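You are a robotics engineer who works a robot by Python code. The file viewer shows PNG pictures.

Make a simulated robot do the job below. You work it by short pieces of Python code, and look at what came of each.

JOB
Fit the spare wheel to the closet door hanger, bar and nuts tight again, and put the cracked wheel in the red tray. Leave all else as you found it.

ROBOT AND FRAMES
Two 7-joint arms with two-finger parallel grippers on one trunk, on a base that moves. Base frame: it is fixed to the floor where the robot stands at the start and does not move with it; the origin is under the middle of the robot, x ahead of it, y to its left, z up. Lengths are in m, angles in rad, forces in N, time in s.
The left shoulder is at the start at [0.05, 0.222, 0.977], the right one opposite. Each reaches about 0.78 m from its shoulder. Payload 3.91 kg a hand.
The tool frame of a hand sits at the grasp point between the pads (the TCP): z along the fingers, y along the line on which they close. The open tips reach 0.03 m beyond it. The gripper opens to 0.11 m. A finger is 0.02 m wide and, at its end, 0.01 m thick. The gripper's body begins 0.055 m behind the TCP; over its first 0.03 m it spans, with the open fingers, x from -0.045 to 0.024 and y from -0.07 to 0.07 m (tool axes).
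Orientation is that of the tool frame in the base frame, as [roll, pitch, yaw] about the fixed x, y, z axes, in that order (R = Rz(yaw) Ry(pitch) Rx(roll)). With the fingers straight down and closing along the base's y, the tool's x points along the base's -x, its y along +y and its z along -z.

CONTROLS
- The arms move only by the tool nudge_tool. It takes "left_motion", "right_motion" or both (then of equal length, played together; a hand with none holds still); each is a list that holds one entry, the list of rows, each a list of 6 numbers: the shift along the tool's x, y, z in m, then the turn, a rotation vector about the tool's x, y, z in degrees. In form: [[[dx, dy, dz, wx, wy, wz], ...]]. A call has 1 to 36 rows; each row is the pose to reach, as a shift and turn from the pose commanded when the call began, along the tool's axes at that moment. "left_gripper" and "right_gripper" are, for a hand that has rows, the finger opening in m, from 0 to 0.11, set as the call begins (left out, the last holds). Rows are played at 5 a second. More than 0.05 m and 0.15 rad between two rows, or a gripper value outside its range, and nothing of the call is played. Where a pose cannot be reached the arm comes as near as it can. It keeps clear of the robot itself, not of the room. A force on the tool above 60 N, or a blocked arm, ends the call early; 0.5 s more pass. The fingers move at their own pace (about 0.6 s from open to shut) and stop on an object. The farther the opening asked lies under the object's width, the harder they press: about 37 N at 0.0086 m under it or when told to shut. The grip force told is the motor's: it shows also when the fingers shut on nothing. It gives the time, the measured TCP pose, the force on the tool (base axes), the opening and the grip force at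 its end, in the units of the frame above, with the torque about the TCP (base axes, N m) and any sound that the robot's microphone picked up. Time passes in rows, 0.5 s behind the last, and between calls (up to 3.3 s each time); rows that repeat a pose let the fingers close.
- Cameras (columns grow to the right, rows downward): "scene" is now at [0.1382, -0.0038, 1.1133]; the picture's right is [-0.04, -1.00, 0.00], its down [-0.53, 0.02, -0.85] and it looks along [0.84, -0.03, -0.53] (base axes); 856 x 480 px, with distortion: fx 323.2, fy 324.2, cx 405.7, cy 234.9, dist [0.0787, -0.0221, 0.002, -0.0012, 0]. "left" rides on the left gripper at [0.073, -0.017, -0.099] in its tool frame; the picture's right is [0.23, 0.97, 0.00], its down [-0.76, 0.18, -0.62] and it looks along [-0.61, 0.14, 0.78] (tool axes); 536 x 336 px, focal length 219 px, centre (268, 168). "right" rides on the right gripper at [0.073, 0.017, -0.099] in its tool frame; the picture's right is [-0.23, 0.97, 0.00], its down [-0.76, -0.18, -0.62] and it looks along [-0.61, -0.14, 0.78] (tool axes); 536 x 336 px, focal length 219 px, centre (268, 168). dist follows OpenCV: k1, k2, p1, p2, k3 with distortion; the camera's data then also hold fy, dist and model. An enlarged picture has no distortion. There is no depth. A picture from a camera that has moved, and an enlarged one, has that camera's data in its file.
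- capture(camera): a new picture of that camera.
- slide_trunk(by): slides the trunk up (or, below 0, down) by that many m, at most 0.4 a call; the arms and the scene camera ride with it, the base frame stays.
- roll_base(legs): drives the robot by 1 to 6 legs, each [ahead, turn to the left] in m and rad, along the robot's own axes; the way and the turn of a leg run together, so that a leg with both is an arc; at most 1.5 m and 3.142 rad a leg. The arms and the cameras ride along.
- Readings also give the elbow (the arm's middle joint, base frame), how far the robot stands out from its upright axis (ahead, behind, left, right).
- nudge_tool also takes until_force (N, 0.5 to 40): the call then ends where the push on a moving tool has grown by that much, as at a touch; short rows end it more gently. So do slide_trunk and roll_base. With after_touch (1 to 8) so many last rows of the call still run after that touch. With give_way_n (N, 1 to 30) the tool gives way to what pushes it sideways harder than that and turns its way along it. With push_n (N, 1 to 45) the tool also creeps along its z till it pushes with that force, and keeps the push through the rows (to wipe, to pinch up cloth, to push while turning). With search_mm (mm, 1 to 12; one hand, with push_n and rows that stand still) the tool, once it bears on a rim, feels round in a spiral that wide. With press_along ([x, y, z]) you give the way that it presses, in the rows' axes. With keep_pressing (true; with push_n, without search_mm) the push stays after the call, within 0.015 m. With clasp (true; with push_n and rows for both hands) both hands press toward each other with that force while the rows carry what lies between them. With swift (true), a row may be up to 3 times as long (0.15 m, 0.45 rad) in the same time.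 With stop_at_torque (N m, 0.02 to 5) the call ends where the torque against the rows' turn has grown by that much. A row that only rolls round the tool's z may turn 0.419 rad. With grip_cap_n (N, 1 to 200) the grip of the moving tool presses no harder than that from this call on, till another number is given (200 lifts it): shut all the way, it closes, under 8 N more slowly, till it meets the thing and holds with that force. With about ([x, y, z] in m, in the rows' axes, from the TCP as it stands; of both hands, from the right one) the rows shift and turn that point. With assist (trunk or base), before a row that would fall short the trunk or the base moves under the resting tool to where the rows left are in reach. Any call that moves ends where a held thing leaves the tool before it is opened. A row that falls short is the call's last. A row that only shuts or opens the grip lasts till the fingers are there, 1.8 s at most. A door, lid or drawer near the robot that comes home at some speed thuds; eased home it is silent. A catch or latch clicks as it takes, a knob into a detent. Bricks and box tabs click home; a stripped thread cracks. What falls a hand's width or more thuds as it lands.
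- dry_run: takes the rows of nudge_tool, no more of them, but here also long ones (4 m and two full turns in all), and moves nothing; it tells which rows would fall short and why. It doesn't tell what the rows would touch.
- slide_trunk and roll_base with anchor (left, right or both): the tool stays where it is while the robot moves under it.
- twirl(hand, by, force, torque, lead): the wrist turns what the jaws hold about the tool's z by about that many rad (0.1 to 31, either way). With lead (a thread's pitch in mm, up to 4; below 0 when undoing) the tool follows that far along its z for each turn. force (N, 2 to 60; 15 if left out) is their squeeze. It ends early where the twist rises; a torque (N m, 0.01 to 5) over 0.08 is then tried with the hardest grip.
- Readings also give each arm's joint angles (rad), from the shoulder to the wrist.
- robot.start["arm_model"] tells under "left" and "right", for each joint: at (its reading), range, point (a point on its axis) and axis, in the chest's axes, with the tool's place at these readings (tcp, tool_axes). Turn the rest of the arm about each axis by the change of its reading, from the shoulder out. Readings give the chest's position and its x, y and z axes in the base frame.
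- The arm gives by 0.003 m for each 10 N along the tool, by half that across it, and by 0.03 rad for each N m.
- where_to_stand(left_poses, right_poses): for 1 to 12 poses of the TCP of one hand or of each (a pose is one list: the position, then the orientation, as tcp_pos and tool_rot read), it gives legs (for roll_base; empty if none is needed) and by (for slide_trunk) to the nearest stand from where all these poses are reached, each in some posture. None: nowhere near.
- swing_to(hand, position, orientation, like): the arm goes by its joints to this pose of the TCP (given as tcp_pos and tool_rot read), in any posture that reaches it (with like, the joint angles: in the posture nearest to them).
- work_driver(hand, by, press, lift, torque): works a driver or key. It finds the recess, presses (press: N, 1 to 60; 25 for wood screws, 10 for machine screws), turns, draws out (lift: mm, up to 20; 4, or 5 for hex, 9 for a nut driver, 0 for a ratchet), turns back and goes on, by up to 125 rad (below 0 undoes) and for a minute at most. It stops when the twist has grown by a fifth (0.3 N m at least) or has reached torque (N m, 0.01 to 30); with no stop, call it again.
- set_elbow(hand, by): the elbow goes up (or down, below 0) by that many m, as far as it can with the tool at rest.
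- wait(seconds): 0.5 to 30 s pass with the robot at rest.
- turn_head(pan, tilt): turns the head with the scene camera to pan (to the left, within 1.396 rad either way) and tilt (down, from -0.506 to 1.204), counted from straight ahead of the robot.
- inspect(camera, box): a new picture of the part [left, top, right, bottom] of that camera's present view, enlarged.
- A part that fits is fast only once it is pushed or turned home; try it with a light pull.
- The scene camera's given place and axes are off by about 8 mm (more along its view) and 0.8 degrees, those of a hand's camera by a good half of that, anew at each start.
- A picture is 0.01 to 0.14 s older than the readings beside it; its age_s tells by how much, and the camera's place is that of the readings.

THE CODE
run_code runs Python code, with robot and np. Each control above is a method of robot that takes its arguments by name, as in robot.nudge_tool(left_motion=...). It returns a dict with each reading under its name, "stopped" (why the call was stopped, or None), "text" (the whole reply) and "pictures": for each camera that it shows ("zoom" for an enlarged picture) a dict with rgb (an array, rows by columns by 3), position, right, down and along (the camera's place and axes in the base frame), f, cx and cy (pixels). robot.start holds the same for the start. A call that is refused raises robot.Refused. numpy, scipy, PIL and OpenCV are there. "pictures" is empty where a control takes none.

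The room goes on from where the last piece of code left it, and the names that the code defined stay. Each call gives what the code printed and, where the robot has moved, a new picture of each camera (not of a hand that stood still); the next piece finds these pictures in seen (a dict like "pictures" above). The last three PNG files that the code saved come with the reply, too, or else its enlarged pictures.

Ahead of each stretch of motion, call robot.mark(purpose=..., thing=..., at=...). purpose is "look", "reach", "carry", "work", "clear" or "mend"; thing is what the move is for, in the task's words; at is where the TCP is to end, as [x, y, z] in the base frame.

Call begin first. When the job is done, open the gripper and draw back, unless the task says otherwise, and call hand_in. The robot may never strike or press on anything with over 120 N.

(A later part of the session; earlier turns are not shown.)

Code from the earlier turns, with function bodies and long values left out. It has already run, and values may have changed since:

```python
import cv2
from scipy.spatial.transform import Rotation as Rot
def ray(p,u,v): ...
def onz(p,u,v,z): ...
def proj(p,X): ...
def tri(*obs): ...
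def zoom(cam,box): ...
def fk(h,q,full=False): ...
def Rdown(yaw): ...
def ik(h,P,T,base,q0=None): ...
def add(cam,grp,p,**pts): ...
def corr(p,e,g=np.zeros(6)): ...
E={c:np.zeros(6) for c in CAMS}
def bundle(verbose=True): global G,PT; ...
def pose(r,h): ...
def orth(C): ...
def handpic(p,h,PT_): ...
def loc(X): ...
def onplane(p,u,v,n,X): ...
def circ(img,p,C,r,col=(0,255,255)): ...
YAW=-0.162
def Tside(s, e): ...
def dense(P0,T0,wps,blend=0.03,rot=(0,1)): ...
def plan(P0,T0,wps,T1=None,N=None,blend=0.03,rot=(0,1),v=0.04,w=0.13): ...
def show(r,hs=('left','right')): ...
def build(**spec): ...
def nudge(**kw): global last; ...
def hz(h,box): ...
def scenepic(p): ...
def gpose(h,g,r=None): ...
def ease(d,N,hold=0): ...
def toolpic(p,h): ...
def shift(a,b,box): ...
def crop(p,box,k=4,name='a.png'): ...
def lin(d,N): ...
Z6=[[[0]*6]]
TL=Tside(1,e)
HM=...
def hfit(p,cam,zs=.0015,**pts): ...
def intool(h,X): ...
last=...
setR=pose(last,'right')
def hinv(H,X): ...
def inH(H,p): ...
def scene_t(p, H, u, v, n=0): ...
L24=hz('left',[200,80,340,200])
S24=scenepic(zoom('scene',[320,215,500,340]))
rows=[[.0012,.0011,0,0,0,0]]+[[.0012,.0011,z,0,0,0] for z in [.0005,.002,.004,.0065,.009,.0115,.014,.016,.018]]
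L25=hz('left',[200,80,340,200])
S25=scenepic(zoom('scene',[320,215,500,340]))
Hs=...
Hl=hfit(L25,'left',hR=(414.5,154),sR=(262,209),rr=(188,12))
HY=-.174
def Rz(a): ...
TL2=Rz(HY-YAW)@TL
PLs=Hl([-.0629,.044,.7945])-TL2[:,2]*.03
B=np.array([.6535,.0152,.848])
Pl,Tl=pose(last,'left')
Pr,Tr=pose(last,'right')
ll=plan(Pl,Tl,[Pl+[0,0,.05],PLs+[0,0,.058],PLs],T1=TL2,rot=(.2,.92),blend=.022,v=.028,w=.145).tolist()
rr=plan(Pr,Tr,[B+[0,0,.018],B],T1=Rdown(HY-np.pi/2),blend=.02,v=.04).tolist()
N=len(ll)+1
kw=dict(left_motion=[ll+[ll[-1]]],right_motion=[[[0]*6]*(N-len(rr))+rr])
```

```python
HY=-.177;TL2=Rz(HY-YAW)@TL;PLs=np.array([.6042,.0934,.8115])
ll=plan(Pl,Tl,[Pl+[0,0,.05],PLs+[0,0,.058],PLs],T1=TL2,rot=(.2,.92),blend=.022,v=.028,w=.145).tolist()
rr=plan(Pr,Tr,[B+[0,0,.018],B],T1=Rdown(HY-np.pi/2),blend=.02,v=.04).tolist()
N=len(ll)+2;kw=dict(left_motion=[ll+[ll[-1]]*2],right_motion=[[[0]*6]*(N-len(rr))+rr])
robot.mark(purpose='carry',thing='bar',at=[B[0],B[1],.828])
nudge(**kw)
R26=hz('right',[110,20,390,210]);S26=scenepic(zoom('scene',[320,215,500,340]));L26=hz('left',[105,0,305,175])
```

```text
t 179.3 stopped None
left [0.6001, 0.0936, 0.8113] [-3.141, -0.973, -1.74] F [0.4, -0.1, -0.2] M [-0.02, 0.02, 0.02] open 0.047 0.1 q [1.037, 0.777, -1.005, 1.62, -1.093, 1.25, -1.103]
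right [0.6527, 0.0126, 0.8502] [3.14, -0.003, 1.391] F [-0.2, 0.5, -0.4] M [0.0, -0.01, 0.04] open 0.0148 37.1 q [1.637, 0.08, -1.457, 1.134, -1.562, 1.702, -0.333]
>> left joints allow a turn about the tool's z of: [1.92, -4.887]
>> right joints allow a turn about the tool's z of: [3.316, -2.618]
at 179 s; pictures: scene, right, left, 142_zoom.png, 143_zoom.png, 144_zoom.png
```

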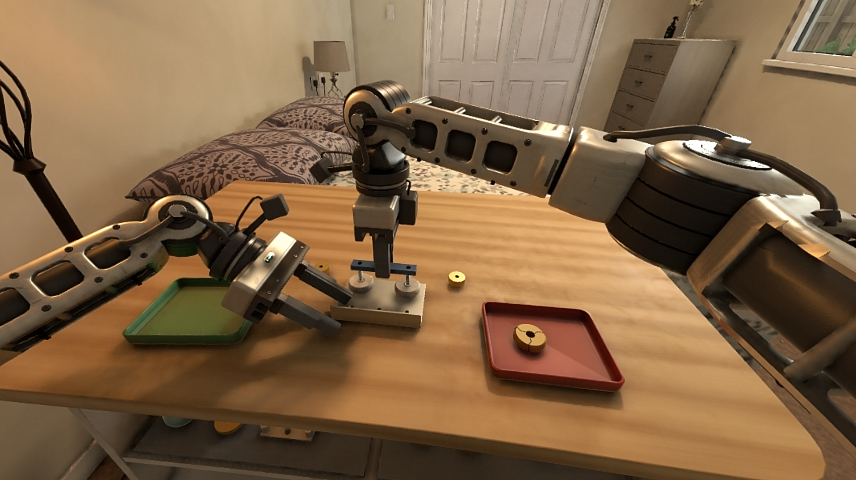

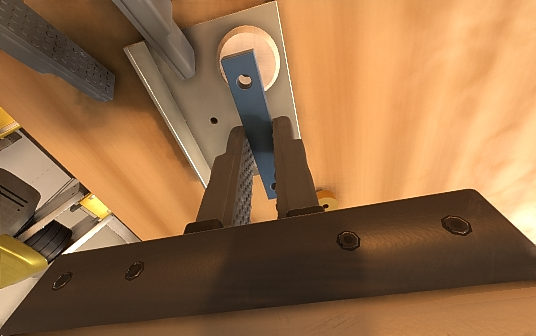

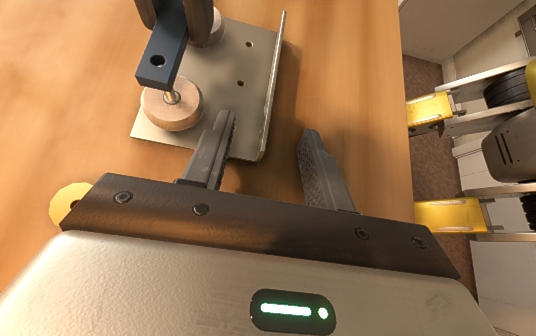

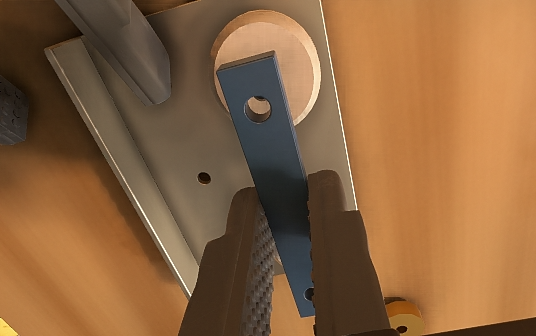

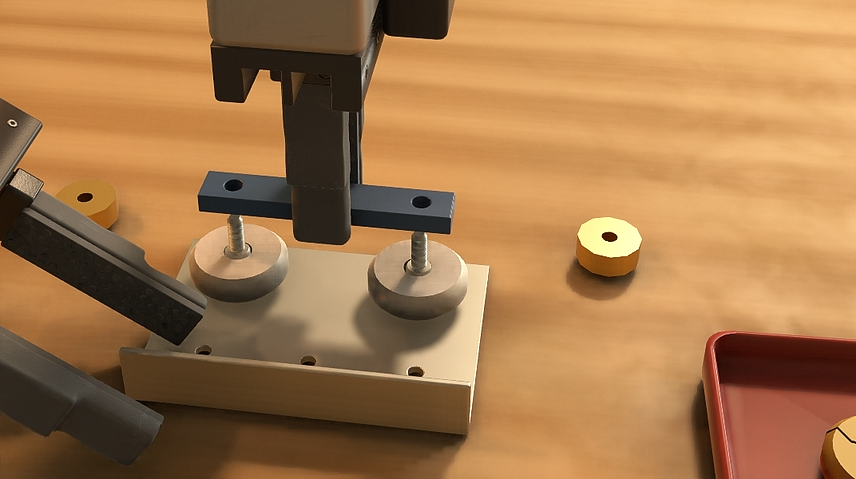

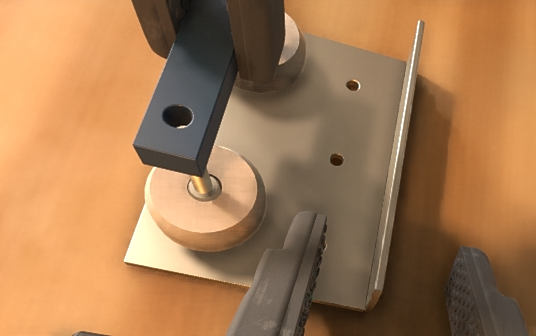

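```python
Hl=hfit(L26,'left',hM=(336.5,159.5),hR=(353.5,85.5),ftl=(383,290),ftr=(423.5,21.5),rl=(124.5,262))
a,b=intool('left',Hl([-.0629,.05,.795])),intool('left',Hl([-.0629,-.05,.795]));print(a,b)
robot.mark(purpose='reach',thing="hanger's flange",at=[.603,.0934,.811])
nudge(left_motion=[[[0,float(a[1]),0,0,0,0]]*4],left_gripper=0.0)
R27=hz('right',[110,20,390,210]);S27=scenepic(zoom('scene',[330,240,450,330]));L27=hz('left',[105,0,305,175])
```

```text
left hanger [ 0.6535  0.0149  0.0007 -0.1741] res 1.5
[-0.0026 -0.0032  0.0239] [ 0.0537 -0.0027  0.1066]
t 180.2 stopped None
left [0.604, 0.0934, 0.8097] [3.135, -0.984, -1.74] F [0.3, 0.8, 0.1] M [0.01, -0.03, 0.02] open 0.0027 36.8 q [1.038, 0.759, -1.005, 1.588, -1.084, 1.262, -1.121]
right [0.6527, 0.0125, 0.8505] [3.142, -0.003, 1.393] F [0.0, -0.3, 0.0] M [-0.02, 0.0, 0.02] open 0.0148 36.9 q [1.637, 0.08, -1.457, 1.134, -1.56, 1.703, -0.333]
>> left_mean force: [-0.29, 0.44, 0.05]
>> right_mean force: [0.32, -0.02, -0.24]
>> left joints allow a turn about the tool's z of: [1.92, -4.887]
at 180 s; pictures: scene, left, 147_zoom.png, 148_zoom.png, 149_zoom.png
```

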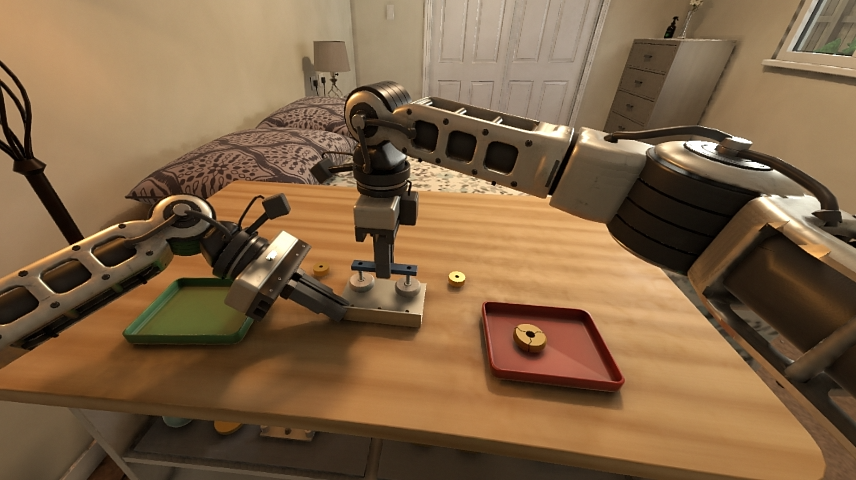

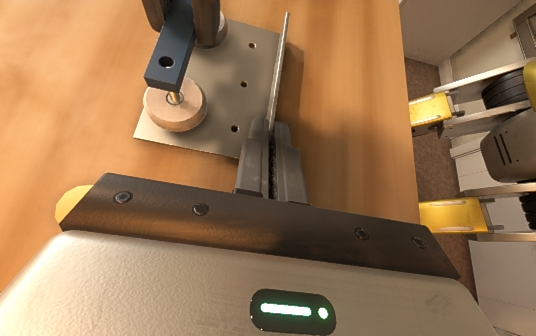

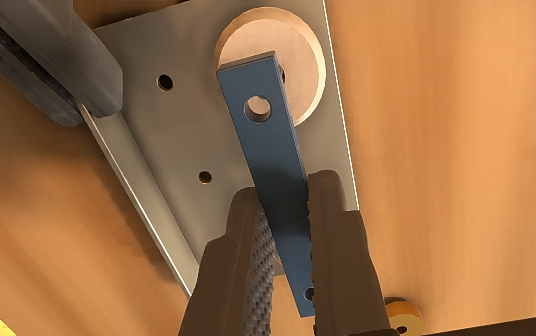

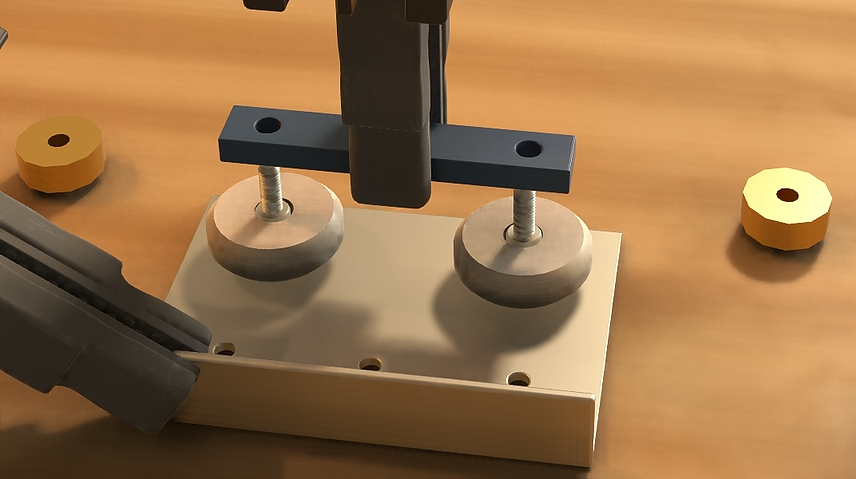

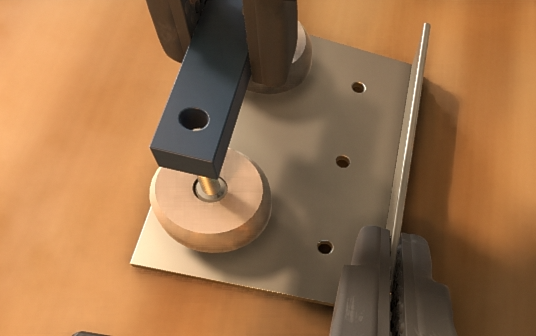

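```python
HM.update(aL=np.array([0,.036,.799]),aR=np.array([0,-.036,.799]))
Hs=hfit(S27,'scene',zs=1e-4,hL=(225,349),hM=(371,365),hR=(519,380),ftr=(594,397),rr=(622,233),fbr=(592,466))
Hl=hfit(L27,'left',hL=(325,247.5),hM=(343,161.5),hR=(359,87.5),ftr=(431,24),rl=(130.5,264.5))
Hr=hfit(R27,'right',hL=(165,82.5),hM=(205,177.5),zs=.0005)
a=inH(Hs,corr(S27,E['scene'],G['s1']));b=inH(Hl,corr(L27,E['left']));c=inH(Hr,corr(R27,E['right']))
X,res=tri((a,268.5,125),(b,194,118.5));print('holeL',X,res,'holeR',onz(a,529,148.5,X[2]))
print('axleL',tri((a,274,208),(b,210,187.5)),'axleR',onz(a,523.5,232.5,.799))
print('right cam',onz(c,258,109,X[2]),onz(c,310,294.5,X[2]))
tp=toolpic(R27,'right');print('holes in tool',onz(tp,258,109,.020),onz(tp,310,294.5,.020))
print('rear edge in tool',onz(tp,324,0,.0675),onz(tp,356,208,.0675), 'holes',onz(tp,165,82.5,.0675),onz(tp,205,177.5,.0675))
print('ref',onz(tp,322,0,.074),onz(tp,355,208,.074), 'holes',onz(tp,168,82.5,.074),onz(tp,207,174,.074))
```

```text
scene hanger [ 0.6531  0.0144 -0.     -0.1826] res 0.9
left hanger [ 0.6543  0.0156  0.0007 -0.1824] res 0.7
right hanger [ 0.6533  0.0138  0.0001 -0.1827] res 0.7
holeL [-0.0011  0.0347  0.8296] [9.870072498008806e-05, 9.870072498006684e-05] holeR [-0.0016 -0.0372  0.8296]
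axleL (array([0.0005, 0.0357, 0.799 ]), [9.837386934983751e-05, 9.837386934981525e-05]) axleR [-0.0002 -0.0357  0.799 ]
right cam [-0.0006  0.0354  0.8296] [-0.0017 -0.0373  0.8296]
holes in tool [0.0369 0.0002 0.02  ] [-0.0353 -0.0013  0.02  ]
rear edge in tool [0.0529 0.0248 0.0675] [-0.0303  0.0234  0.0675] holes [ 0.0416 -0.039   0.0675] [ 0.0012 -0.0393  0.0675]
ref [0.0525 0.0244 0.074 ] [-0.0342  0.0231  0.074 ] holes [ 0.0403 -0.0402  0.074 ] [-0.0001 -0.0402  0.074 ]
at 180 s; pictures: none, as the robot has not moved
```

```python
robot.mark(purpose='carry',thing='bar',at=[.6542,.0134,.828])
nudge(right_motion=ease([.001,.0013,.006],3))
S28=scenepic(zoom('scene',[330,240,450,330]));L28=hz('left',[105,0,305,175])
def track(p0,p1,uv,r=14,s=40):
    u,v=int(round(uv[0])),int(round(uv[1]));g=lambda p:cv2.cvtColor(p['rgb'],cv2.COLOR_RGB2GRAY)
    A=g(p0)[v-r:v+r+1,u-r:u+r+1];x0,y0=max(0,u-r-s),max(0,v-r-s);Bm=g(p1)[y0:v+r+s+1,x0:u+r+s+1]
    m=cv2.matchTemplate(Bm,A,cv2.TM_CCOEFF_NORMED);j,i=np.unravel_index(m.argmax(),m.shape)
    sub=lambda a,b,c:.5*(a-c)/(a-2*b+c)
    return (uv[0]-u+x0+r+i+sub(*m[j,i-1:i+2]),uv[1]-v+y0+r+j+sub(*m[j-1:j+2,i]))
q=[track(S27,S28,(268.5,125)),track(L27,L28,(194,118.5),20),track(S27,S28,(529,148.5))];print(q,track(S27,S28,(371,365)),track(L27,L28,(343,161.5)))
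X,res=tri((a,*q[0]),(b,*q[1]));print('holeL',X,res,'holeR',onz(a,*q[2],X[2]))
```

```text
t 181.2 stopped None
left [0.604, 0.0934, 0.8097] [3.135, -0.984, -1.74] F [0.5, -0.2, 0.4] M [-0.09, 0.01, 0.03] open 0.0027 36.7 q [1.038, 0.759, -1.005, 1.588, -1.084, 1.262, -1.121]
right [0.655, 0.0155, 0.8437] [3.14, -0.002, 1.393] F [0.4, -0.7, -1.1] M [0.0, 0.02, 0.02] open 0.0148 36.1 q [1.627, 0.07, -1.464, 1.121, -1.569, 1.693, -0.339]
>> right joints allow a turn about the tool's z of: [3.316, -2.618]
[(np.float64(262.58265275508165), np.float64(137.93517377972603)), (np.float64(190.04372337833047), np.float64(139.23619011044502)), (np.float64(520.3947757780552), np.float64(161.43249767273664))] (np.float64(370.93851513788104), np.float64(365.0944207161665)) (np.float64(342.8441354483366), np.float64(161.5334924273193))
holeL [0.0005 0.0372 0.8238] [0.00018837094684342944, 0.00018837094684343302] holeR [-0.     -0.0347  0.8238]
at 181 s; pictures: scene, right, 152_zoom.png, 153_zoom.png
```

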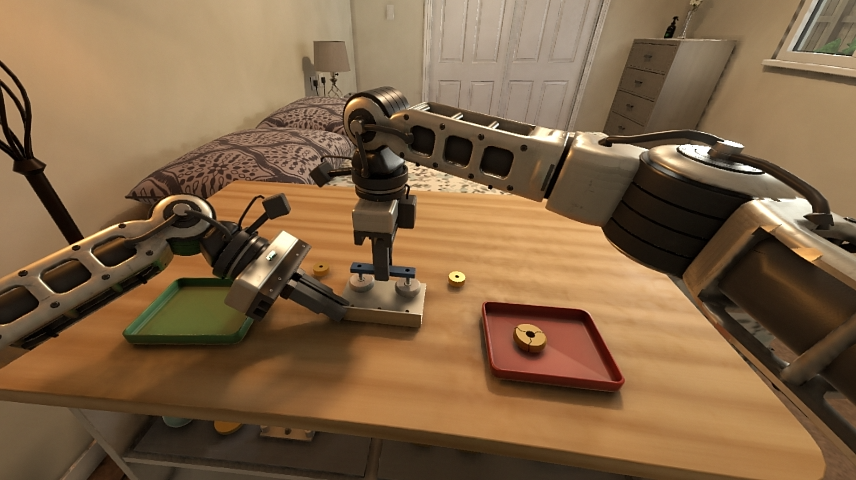

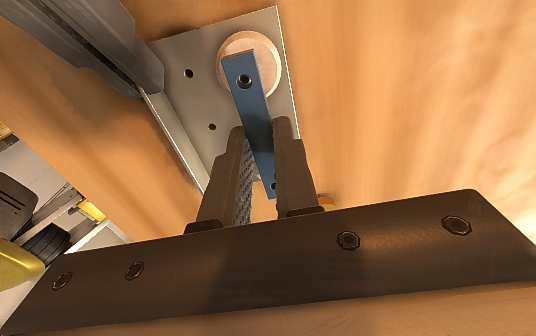

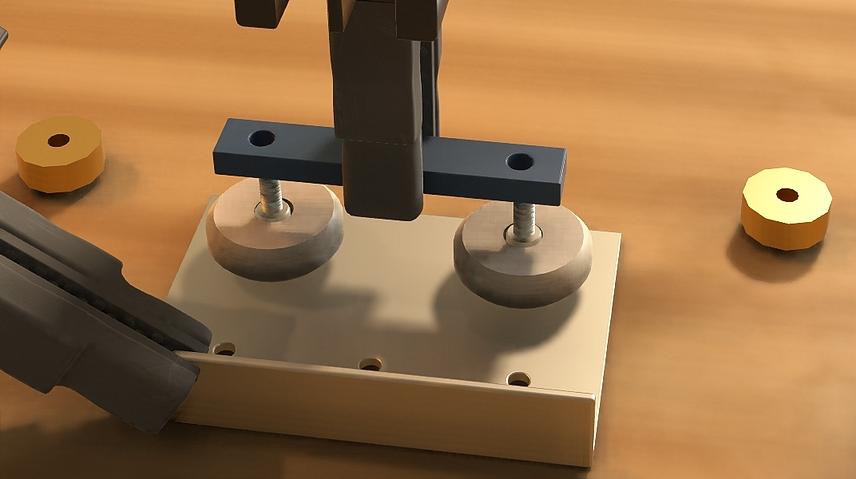

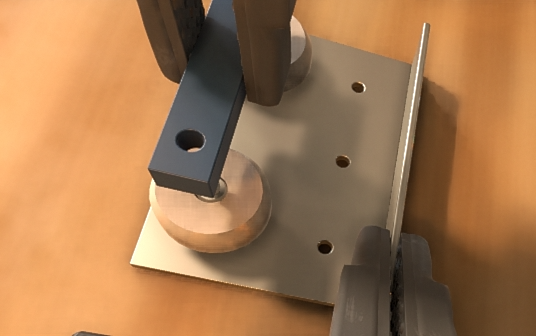

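```python
rows=[[-.001,-.0002,.0003,0,0,0]]+[[-.001,-.0002,z,0,0,0] for z in [.001,.0025,.0045,.007,.010,.013,.0155,.018,.020,.022]]
nudge(right_motion=[rows],until_force=7)
S29=scenepic(zoom('scene',[330,240,450,330]));L29=hz('left',[105,0,305,175]);R29=hz('right',[110,20,390,210])
```

```text
t 184.0 stopped stopped in row 11 (right hand): the force on the tool changed by as much as was asked; the commanded pose now lies on the row's line, as far along as the tool got
left [0.604, 0.0934, 0.8097] [3.135, -0.984, -1.74] F [0.5, -0.2, -0.1] M [-0.04, 0.0, 0.02] open 0.0027 37.0 q [1.038, 0.759, -1.005, 1.588, -1.084, 1.262, -1.121]
right [0.6537, 0.0148, 0.8274] [3.14, -0.002, 1.393] F [0.4, 0.1, 0.3] M [-0.04, -0.02, 0.0] open 0.0148 37.1 q [1.6, 0.079, -1.478, 1.14, -1.583, 1.667, -0.332]
>> right joints allow a turn about the tool's z of: [3.316, -2.618]
>> stopped in row 11 (right hand): the force on the tool changed by as much as was asked; the commanded pose now lies on the row's line, as far along as the tool got
at 184 s; pictures: scene, right, 156_zoom.png, 157_zoom.png, 158_zoom.png
```

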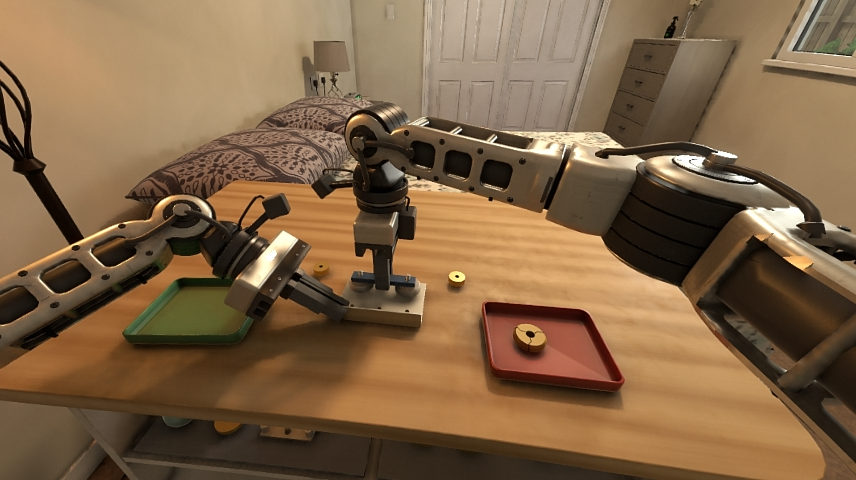

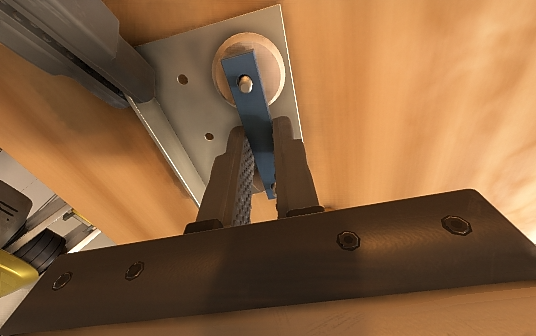

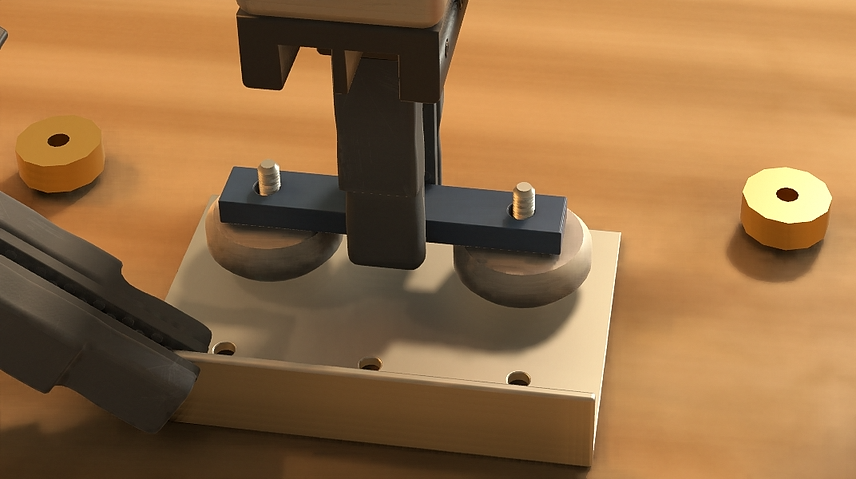

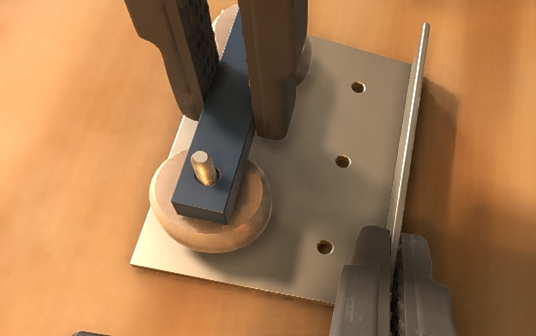

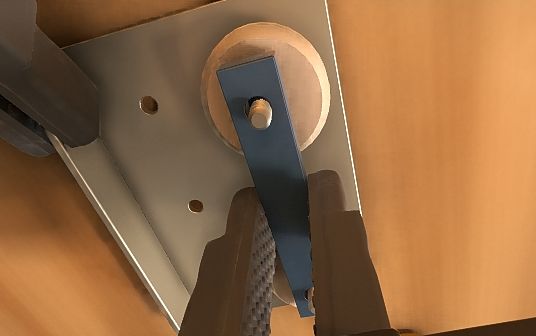

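```python
robot.mark(purpose='clear',thing='bar',at=last['right_tcp_pos'])
nudge(right_motion=Z6,right_gripper=.038)
P,T=pose(last,'right');D=setR[0]+[0,0,.002]
robot.mark(purpose='reach',thing='right nut',at=setR[0].tolist())
nudge(**build(right=dict(wps=[P+[0,0,.042],D+[0,0,.052],D],T1=Rdown(YAW),rot=(.13,.9),blend=.02,w=.148)))
R30=hz('right',[196,80,336,200]);S30=scenepic(zoom('scene',[380,235,500,325]))
```

```text
t 184.5 stopped None
left [0.604, 0.0934, 0.8097] [3.135, -0.984, -1.74] F [0.7, -0.1, 0.0] M [0.01, 0.02, -0.01] open 0.0027 37.3 q [1.038, 0.759, -1.005, 1.588, -1.084, 1.262, -1.121]
right [0.6537, 0.0148, 0.8273] [3.142, -0.002, 1.393] F [-0.6, 0.1, 0.4] M [-0.02, -0.02, -0.02] open 0.038 0.0 q [1.6, 0.079, -1.478, 1.14, -1.583, 1.667, -0.332]
>> left_mean force: [-0.07, 0.12, 0.27]
>> right_mean force: [0.2, 0.17, 0.29]
>> right joints allow a turn about the tool's z of: [3.316, -2.618]
t 188.9 stopped None
left [0.604, 0.0934, 0.8097] [3.135, -0.984, -1.74] F [0.4, -0.2, -0.1] M [-0.07, -0.03, -0.07] open 0.0027 37.2 q [1.038, 0.759, -1.005, 1.588, -1.084, 1.262, -1.121]
right [0.6722, -0.0999, 0.8197] [-3.138, -0.002, 2.979] F [0.7, 0.6, -0.4] M [0.03, -0.01, 0.02] open 0.038 0.1 q [1.569, 0.382, -1.464, 1.3, -1.602, 1.674, -2.061]
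>> right joints allow a turn about the tool's z of: [5.061, -0.873]
at 189 s; pictures: scene, right, 162_zoom.png, 163_zoom.png
```

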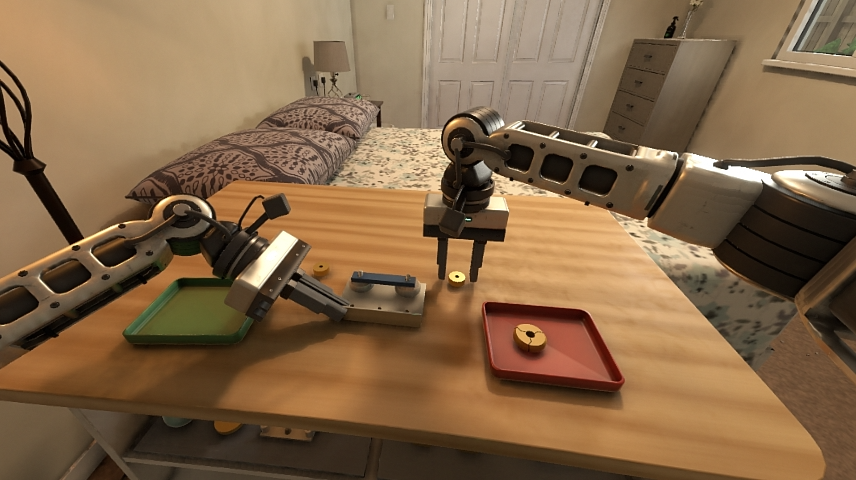

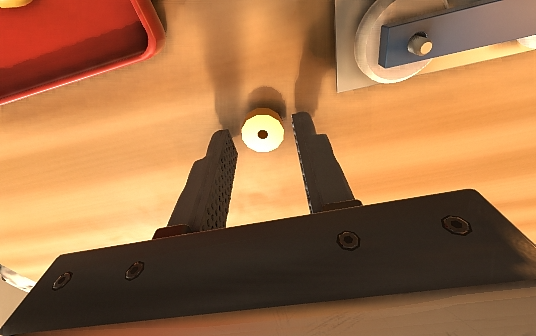

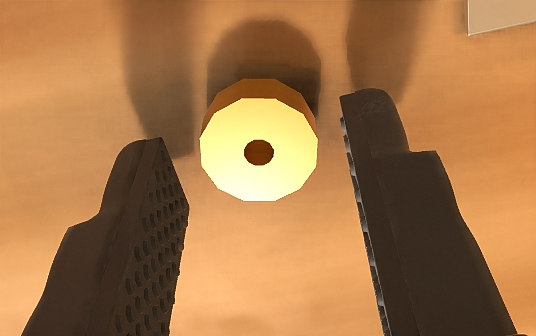

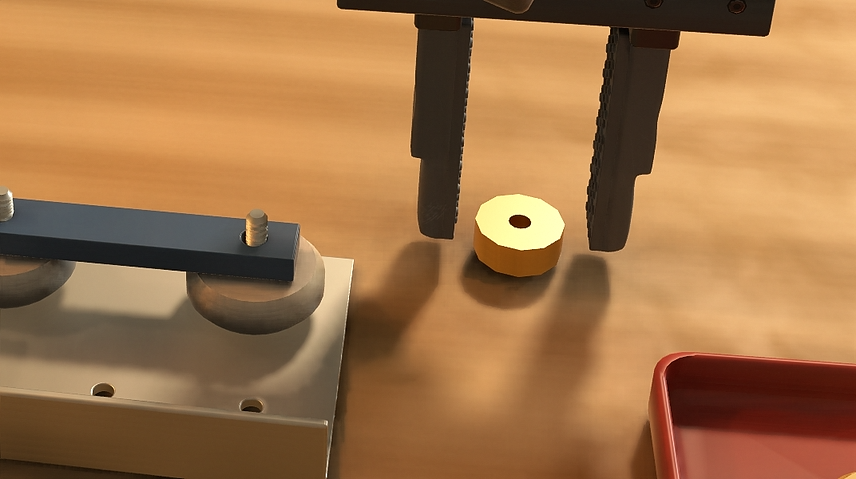

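```python
tp=toolpic(R30,'right');print(onz(tp,259,152.5,.027),onz(tp,259,170,.0228))
nudge(right_motion=ease([.001,.0004,.0042],2),right_gripper=.031)
R31=hz('right',[196,80,336,200]);q=track(R30,R31,(259,152.5),20);zz_=last['right_tcp_pos'][2]-.7928
d=onz(tp,*q,zz_);print(q,d)
if abs(d[0])<.001 and zz_<.0235:
    nudge(right_motion=Z6,right_gripper=0.0);R32=hz('right',[196,80,336,200]);print(track(R30,R32,(259,152.5),20))
    S32=scenepic(zoom('scene',[380,235,500,325]))
```

```text
[0.0023 0.0005 0.027 ] [0.0005 0.0001 0.0228]
t 189.8 stopped None
left [0.604, 0.0934, 0.8098] [3.135, -0.984, -1.74] F [0.9, -0.6, 0.4] M [-0.13, 0.05, 0.03] open 0.0027 36.8 q [1.038, 0.759, -1.005, 1.588, -1.084, 1.262, -1.121]
right [0.6708, -0.0989, 0.8139] [-3.14, -0.002, 2.979] F [-0.9, 0.5, 0.7] M [0.02, 0.02, 0.02] open 0.0308 0.1 q [1.56, 0.382, -1.47, 1.311, -1.607, 1.665, -2.054]
>> right joints allow a turn about the tool's z of: [5.061, -0.873]
(np.float64(255.7540653347969), np.float64(174.7546682059765)) [ 0.0005 -0.0006  0.0211]
t 190.3 stopped None
left [0.604, 0.0934, 0.8098] [3.135, -0.984, -1.74] F [-0.5, 0.4, -0.4] M [-0.13, 0.06, -0.02] open 0.0027 36.9 q [1.038, 0.759, -1.005, 1.588, -1.084, 1.262, -1.121]
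right [0.6709, -0.099, 0.8136] [-3.14, -0.002, 2.979] F [-0.4, -0.9, -0.3] M [-0.02, -0.01, 0.01] open 0.0244 37.1 q [1.56, 0.382, -1.47, 1.311, -1.607, 1.665, -2.054]
>> left_mean force: [0.02, -0.15, 0.16]
>> right_mean force: [-0.21, -0.01, -0.24]
>> right joints allow a turn about the tool's z of: [5.061, -0.873]
(np.float64(258.6910003423691), np.float64(174.6582145243883))
at 190 s; pictures: scene, right, 166_zoom.png, 168_zoom.png, 169_zoom.png
```

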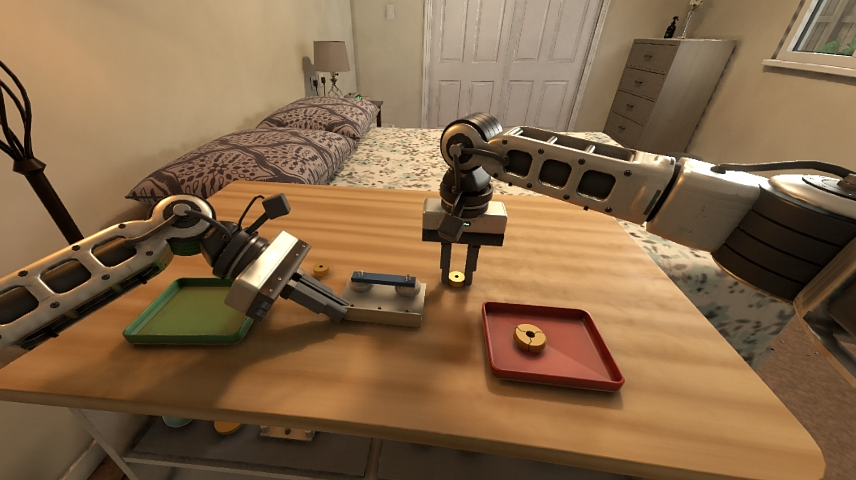

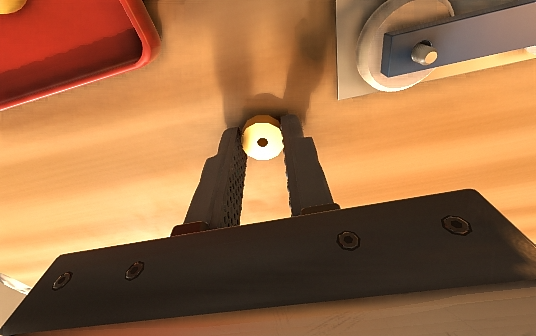

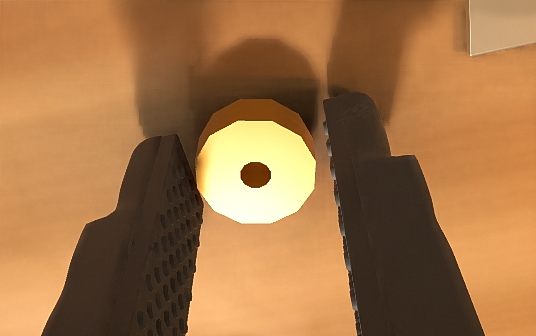

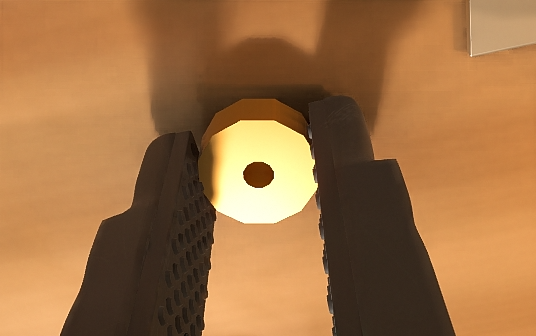

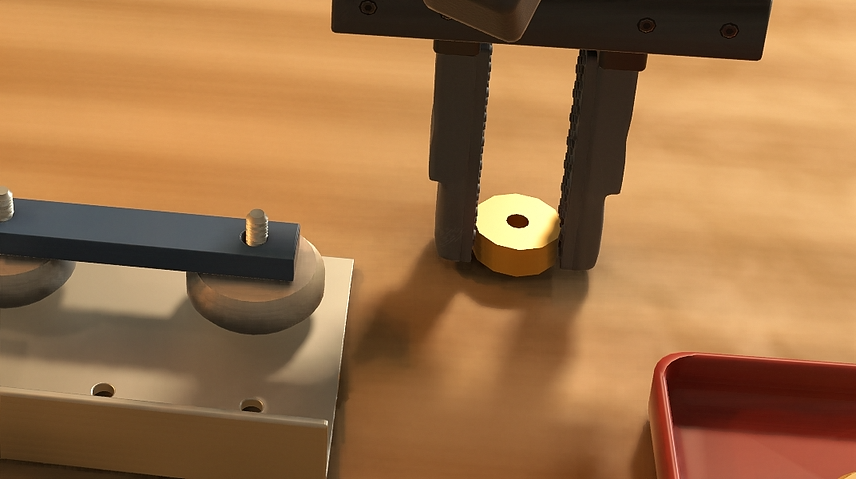

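```python
P,T=pose(last,'right');D=np.array([.6477,-.0207,.8525])
robot.mark(purpose='carry',thing='right nut',at=[D[0],D[1],.846])
nudge(**build(right=dict(wps=[P+[0,0,.052],D+[0,0,.014],D],T1=Rdown(YAW),blend=.022,v=.024)))
R33=hz('right',[180,0,480,190]);S33=scenepic(zoom('scene',[330,240,450,330]));L33=hz('left',[105,0,305,175])
```

```text
t 192.6 stopped None
left [0.604, 0.0933, 0.8097] [3.136, -0.983, -1.74] F [0.4, -0.6, 0.3] M [0.05, -0.07, -0.04] open 0.0027 37.0 q [1.038, 0.759, -1.005, 1.588, -1.084, 1.262, -1.121]
right [0.6466, -0.0203, 0.8504] [-3.14, -0.002, 2.977] F [-0.4, 0.2, -0.2] M [0.01, 0.02, 0.02] open 0.0244 37.0 q [1.628, 0.194, -1.442, 1.26, -1.562, 1.723, -1.908]
>> right joints allow a turn about the tool's z of: [4.887, -1.047]
at 193 s; pictures: scene, right, 172_zoom.png, 173_zoom.png, 174_zoom.png
```

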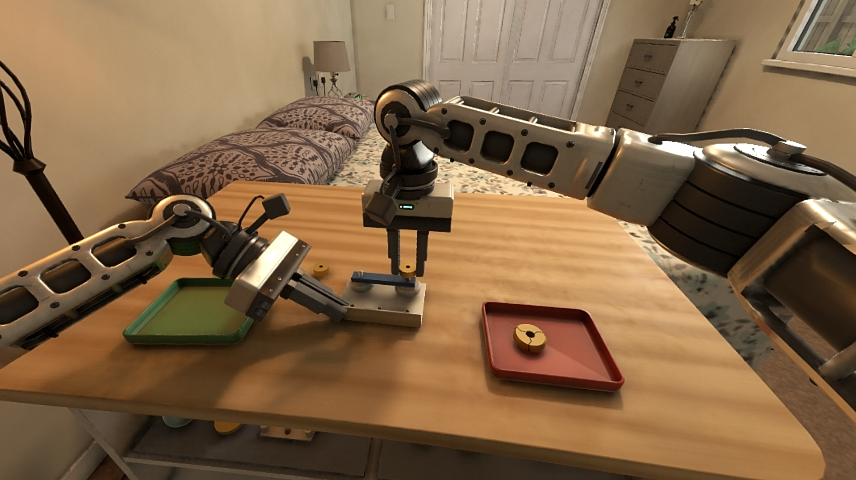

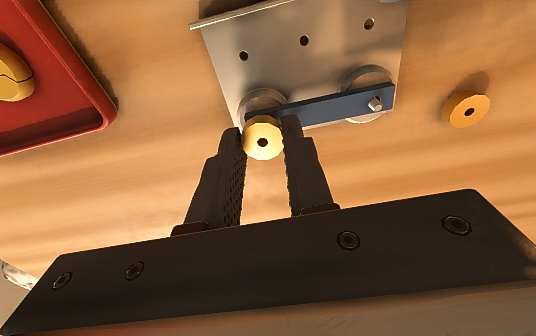

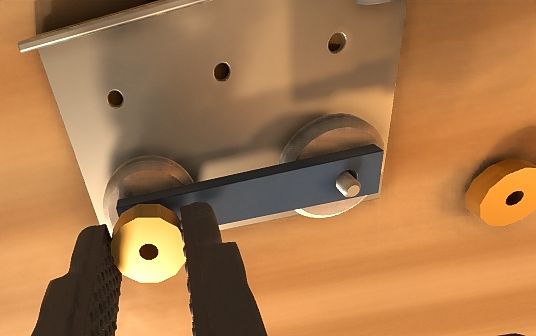

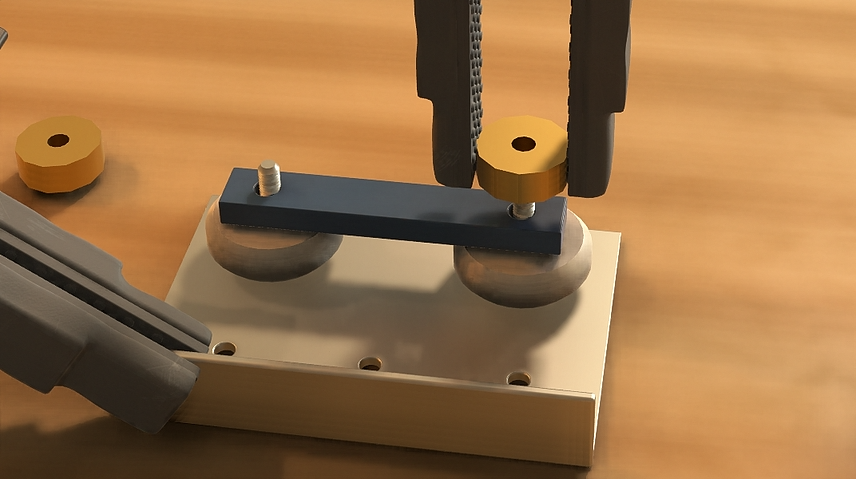

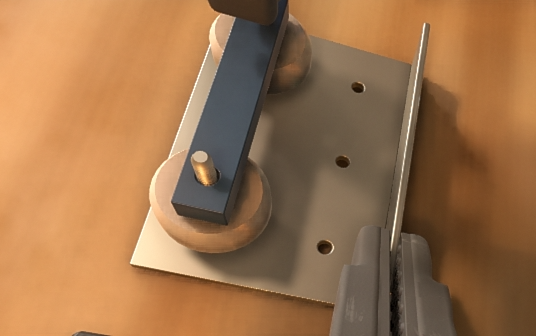

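```python
Hr=hfit(R33,'right',hR=(116,98.5),hM=(222,71.5),hL=(337.5,42.5),sL=(353,190),ftr=(18.5,45))
c=inH(Hr,corr(R33,E['right']))
print('stud in tool',intool('right',Hr('sR')))
print('nut top in hanger frame',tri((a,523.5,143.5),(c,148.5,252)),'stud by scene',onz(a,524.5,186,.8145))
```

```text
right hanger [ 0.6537  0.0151 -0.0014 -0.1801] res 0.9
stud in tool [-0.0007  0.0002  0.0373]
nut top in hanger frame (array([-0.0015, -0.036 ,  0.8313]), [0.0003206908411055313, 0.0003206908411055268]) stud by scene [ 0.0011 -0.0357  0.8145]
at 193 s; pictures: none, as the robot has not moved
```

```python
rows=[[-.0008,.0003,z,0,0,0] for z in [.0005,.002,.0035,.005,.0065,.008,.0095,.011]]
nudge(right_motion=[rows],until_force=4)
R34=hz('right',[180,0,480,190]);S34=scenepic(zoom('scene',[330,240,450,330]))
Hr=hfit(R34,'right',**{k:track(R33,R34,uv,12,20) for k,uv in dict(hR=(116,98.5),hM=(222,71.5),hL=(337.5,42.5),sL=(353,190)).items()})
c=inH(Hr,corr(R34,E['right']));q=track(S33,S34,(523.5,143.5))
print(q,'stud in tool',intool('right',Hr('sR')),'nut top',tri((a,*q),(c,148.5,252)))
```

```text
t 194.6 stopped stopped in row 8 (right hand): the force on the tool changed by as much as was asked; the commanded pose now lies on the row's line, as far along as the tool got
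left [0.604, 0.0934, 0.8097] [3.134, -0.983, -1.741] F [-0.7, 0.1, -0.1] M [-0.02, -0.03, -0.01] open 0.0027 36.8 q [1.038, 0.759, -1.005, 1.588, -1.084, 1.262, -1.121]
right [0.6496, -0.0202, 0.8455] [-3.138, -0.002, 2.977] F [0.2, 0.4, -0.1] M [-0.02, 0.01, -0.02] open 0.0244 37.2 q [1.618, 0.194, -1.449, 1.258, -1.569, 1.712, -1.911]
>> right joints allow a turn about the tool's z of: [4.887, -1.047]
>> stopped in row 8 (right hand): the force on the tool changed by as much as was asked; the commanded pose now lies on the row's line, as far along as the tool got
right hanger [ 0.6552  0.0154  0.0006 -0.183 ] res 0.4
(np.float64(524.4332643672824), np.float64(160.60375478118658)) stud in tool [0.0009 0.0001 0.0304] nut top (array([ 0.0002, -0.036 ,  0.8241]), [0.0002527715600397946, 0.0002527715600398269])
at 195 s; pictures: scene, right, 177_zoom.png, 178_zoom.png
```

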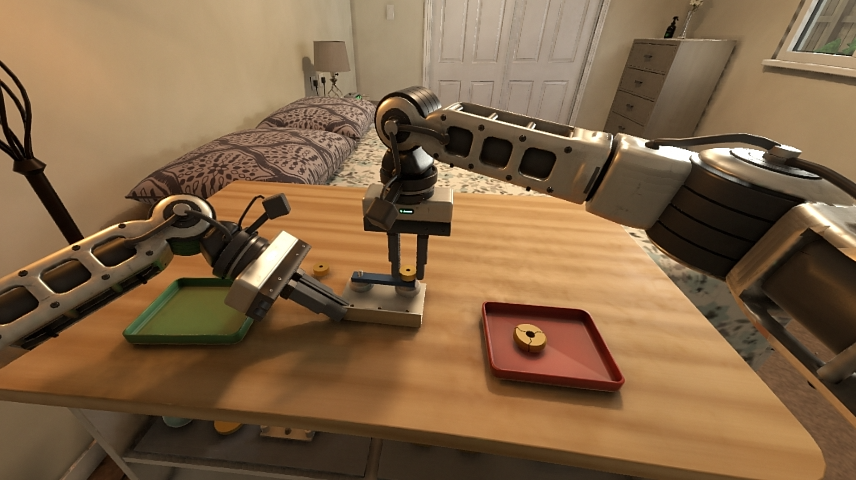

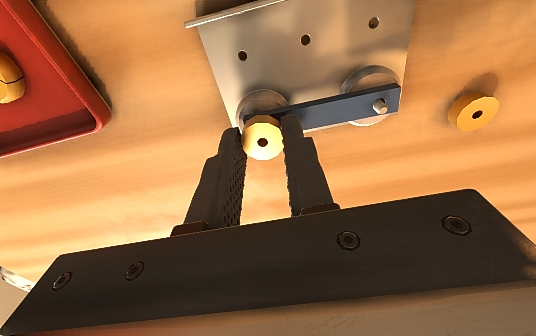

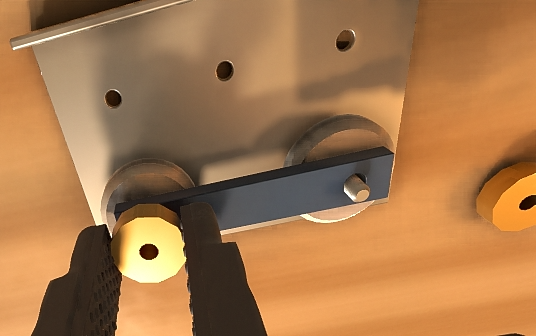

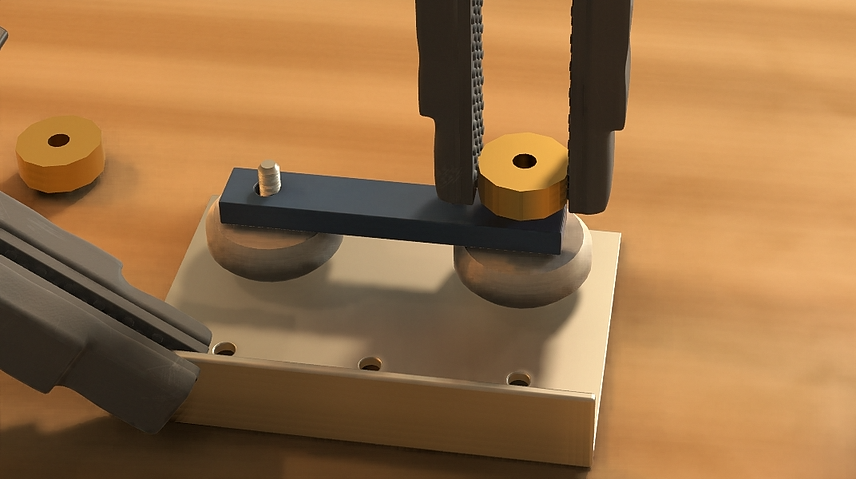

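```python
robot.mark(purpose='work',thing='right nut',at=[.648,-.0205,.8415])
last=robot.twirl(hand='right',by=12.57,force=15,lead=1.0);show(last)
R35=hz('right',[196,80,336,200]);S35=scenepic(zoom('scene',[330,240,450,330]));L35=hz('left',[105,0,305,175])
```

```text
t 219.5 stopped None
left [0.6042, 0.0934, 0.8097] [3.134, -0.985, -1.737] F [0.3, 0.1, 0.4] M [0.12, -0.02, 0.04] open 0.0027 37.6 q [1.038, 0.759, -1.005, 1.59, -1.084, 1.26, -1.119]
right [0.6497, -0.0202, 0.8417] [3.135, -0.003, -0.175] F [0.4, -0.2, -0.7] M [0.01, 0.01, 0.02] open 0.0391 0.0 q [1.621, 0.194, -1.466, 1.26, -1.564, 1.7, 1.243]
>> left_mean force: [1.15, -0.4, 0.15]
>> right_mean force: [0.02, 0.14, 0.15]
>> fingers rolled: 12.566
>> strokes: 5
at 220 s; pictures: scene, right, 181_zoom.png, 182_zoom.png, 183_zoom.png
```

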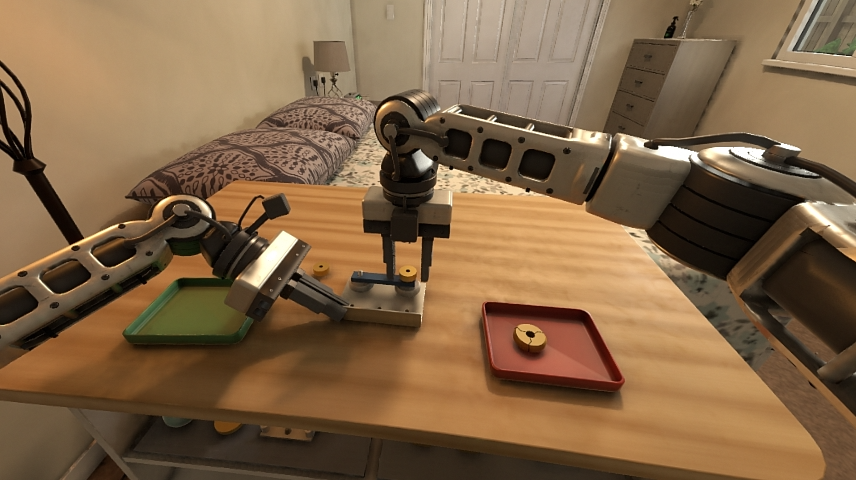

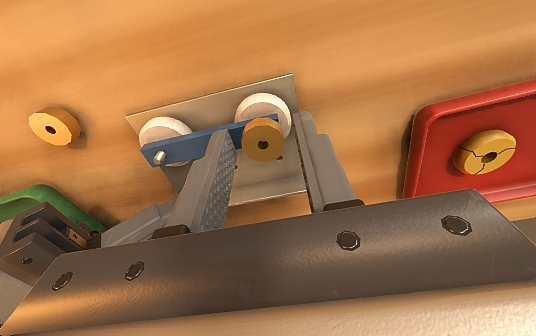

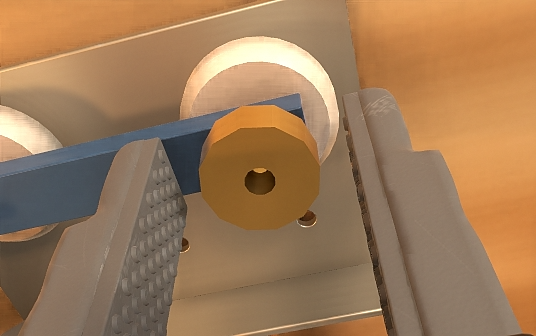

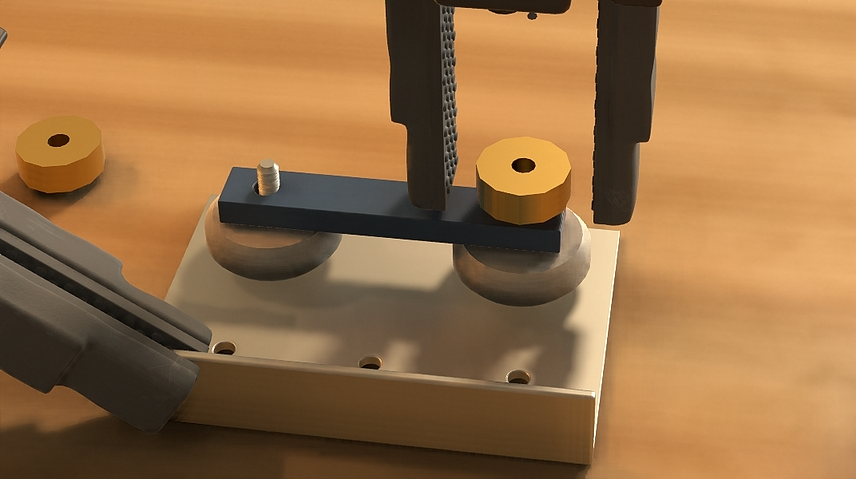

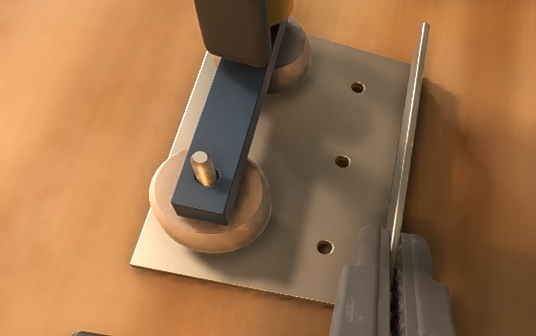

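```python
nudge(right_motion=[[[0,0,-.0015,0,0,0]]],right_gripper=.033)
last=robot.twirl(hand='right',by=20,force=15,lead=1.0,torque=0.4);show(last)
R36=hz('right',[196,80,336,200]);S36=scenepic(zoom('scene',[330,240,450,330]));L36=hz('left',[105,0,305,175])
```

```text
t 220.2 stopped None
left [0.6042, 0.0934, 0.8097] [3.134, -0.985, -1.739] F [0.7, 0.2, -0.6] M [0.09, 0.03, 0.05] open 0.0027 37.0 q [1.038, 0.759, -1.005, 1.59, -1.084, 1.26, -1.119]
right [0.6498, -0.0202, 0.8443] [3.135, -0.003, -0.175] F [0.0, 0.4, 0.1] M [-0.01, 0.01, 0.01] open 0.033 0.1 q [1.625, 0.192, -1.463, 1.258, -1.562, 1.703, 1.243]
>> right joints allow a turn about the tool's z of: [1.745, -4.189]
t 261.2 stopped it turns too hard, or the strokes slip, at about 0.33 N m
left [0.6038, 0.0932, 0.8097] [3.135, -0.982, -1.741] F [-1.3, -0.2, 0.7] M [-0.07, 0.05, -0.02] open 0.0027 37.0 q [1.038, 0.757, -1.005, 1.588, -1.084, 1.262, -1.121]
right [0.6484, -0.0207, 0.8423] [3.139, -0.014, -0.681] F [0.5, 0.6, -0.1] M [0.03, -0.02, 0.01] open 0.0396 0.0 q [1.628, 0.199, -1.478, 1.274, -1.56, 1.691, 1.758]
>> left_mean force: [-1.01, -0.59, 0.1]
>> right_mean force: [0.47, -0.38, 0.54]
>> fingers rolled: 12.671
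>> strokes: 7
at 261 s; pictures: scene, right, 187_zoom.png, 188_zoom.png, 189_zoom.png
```

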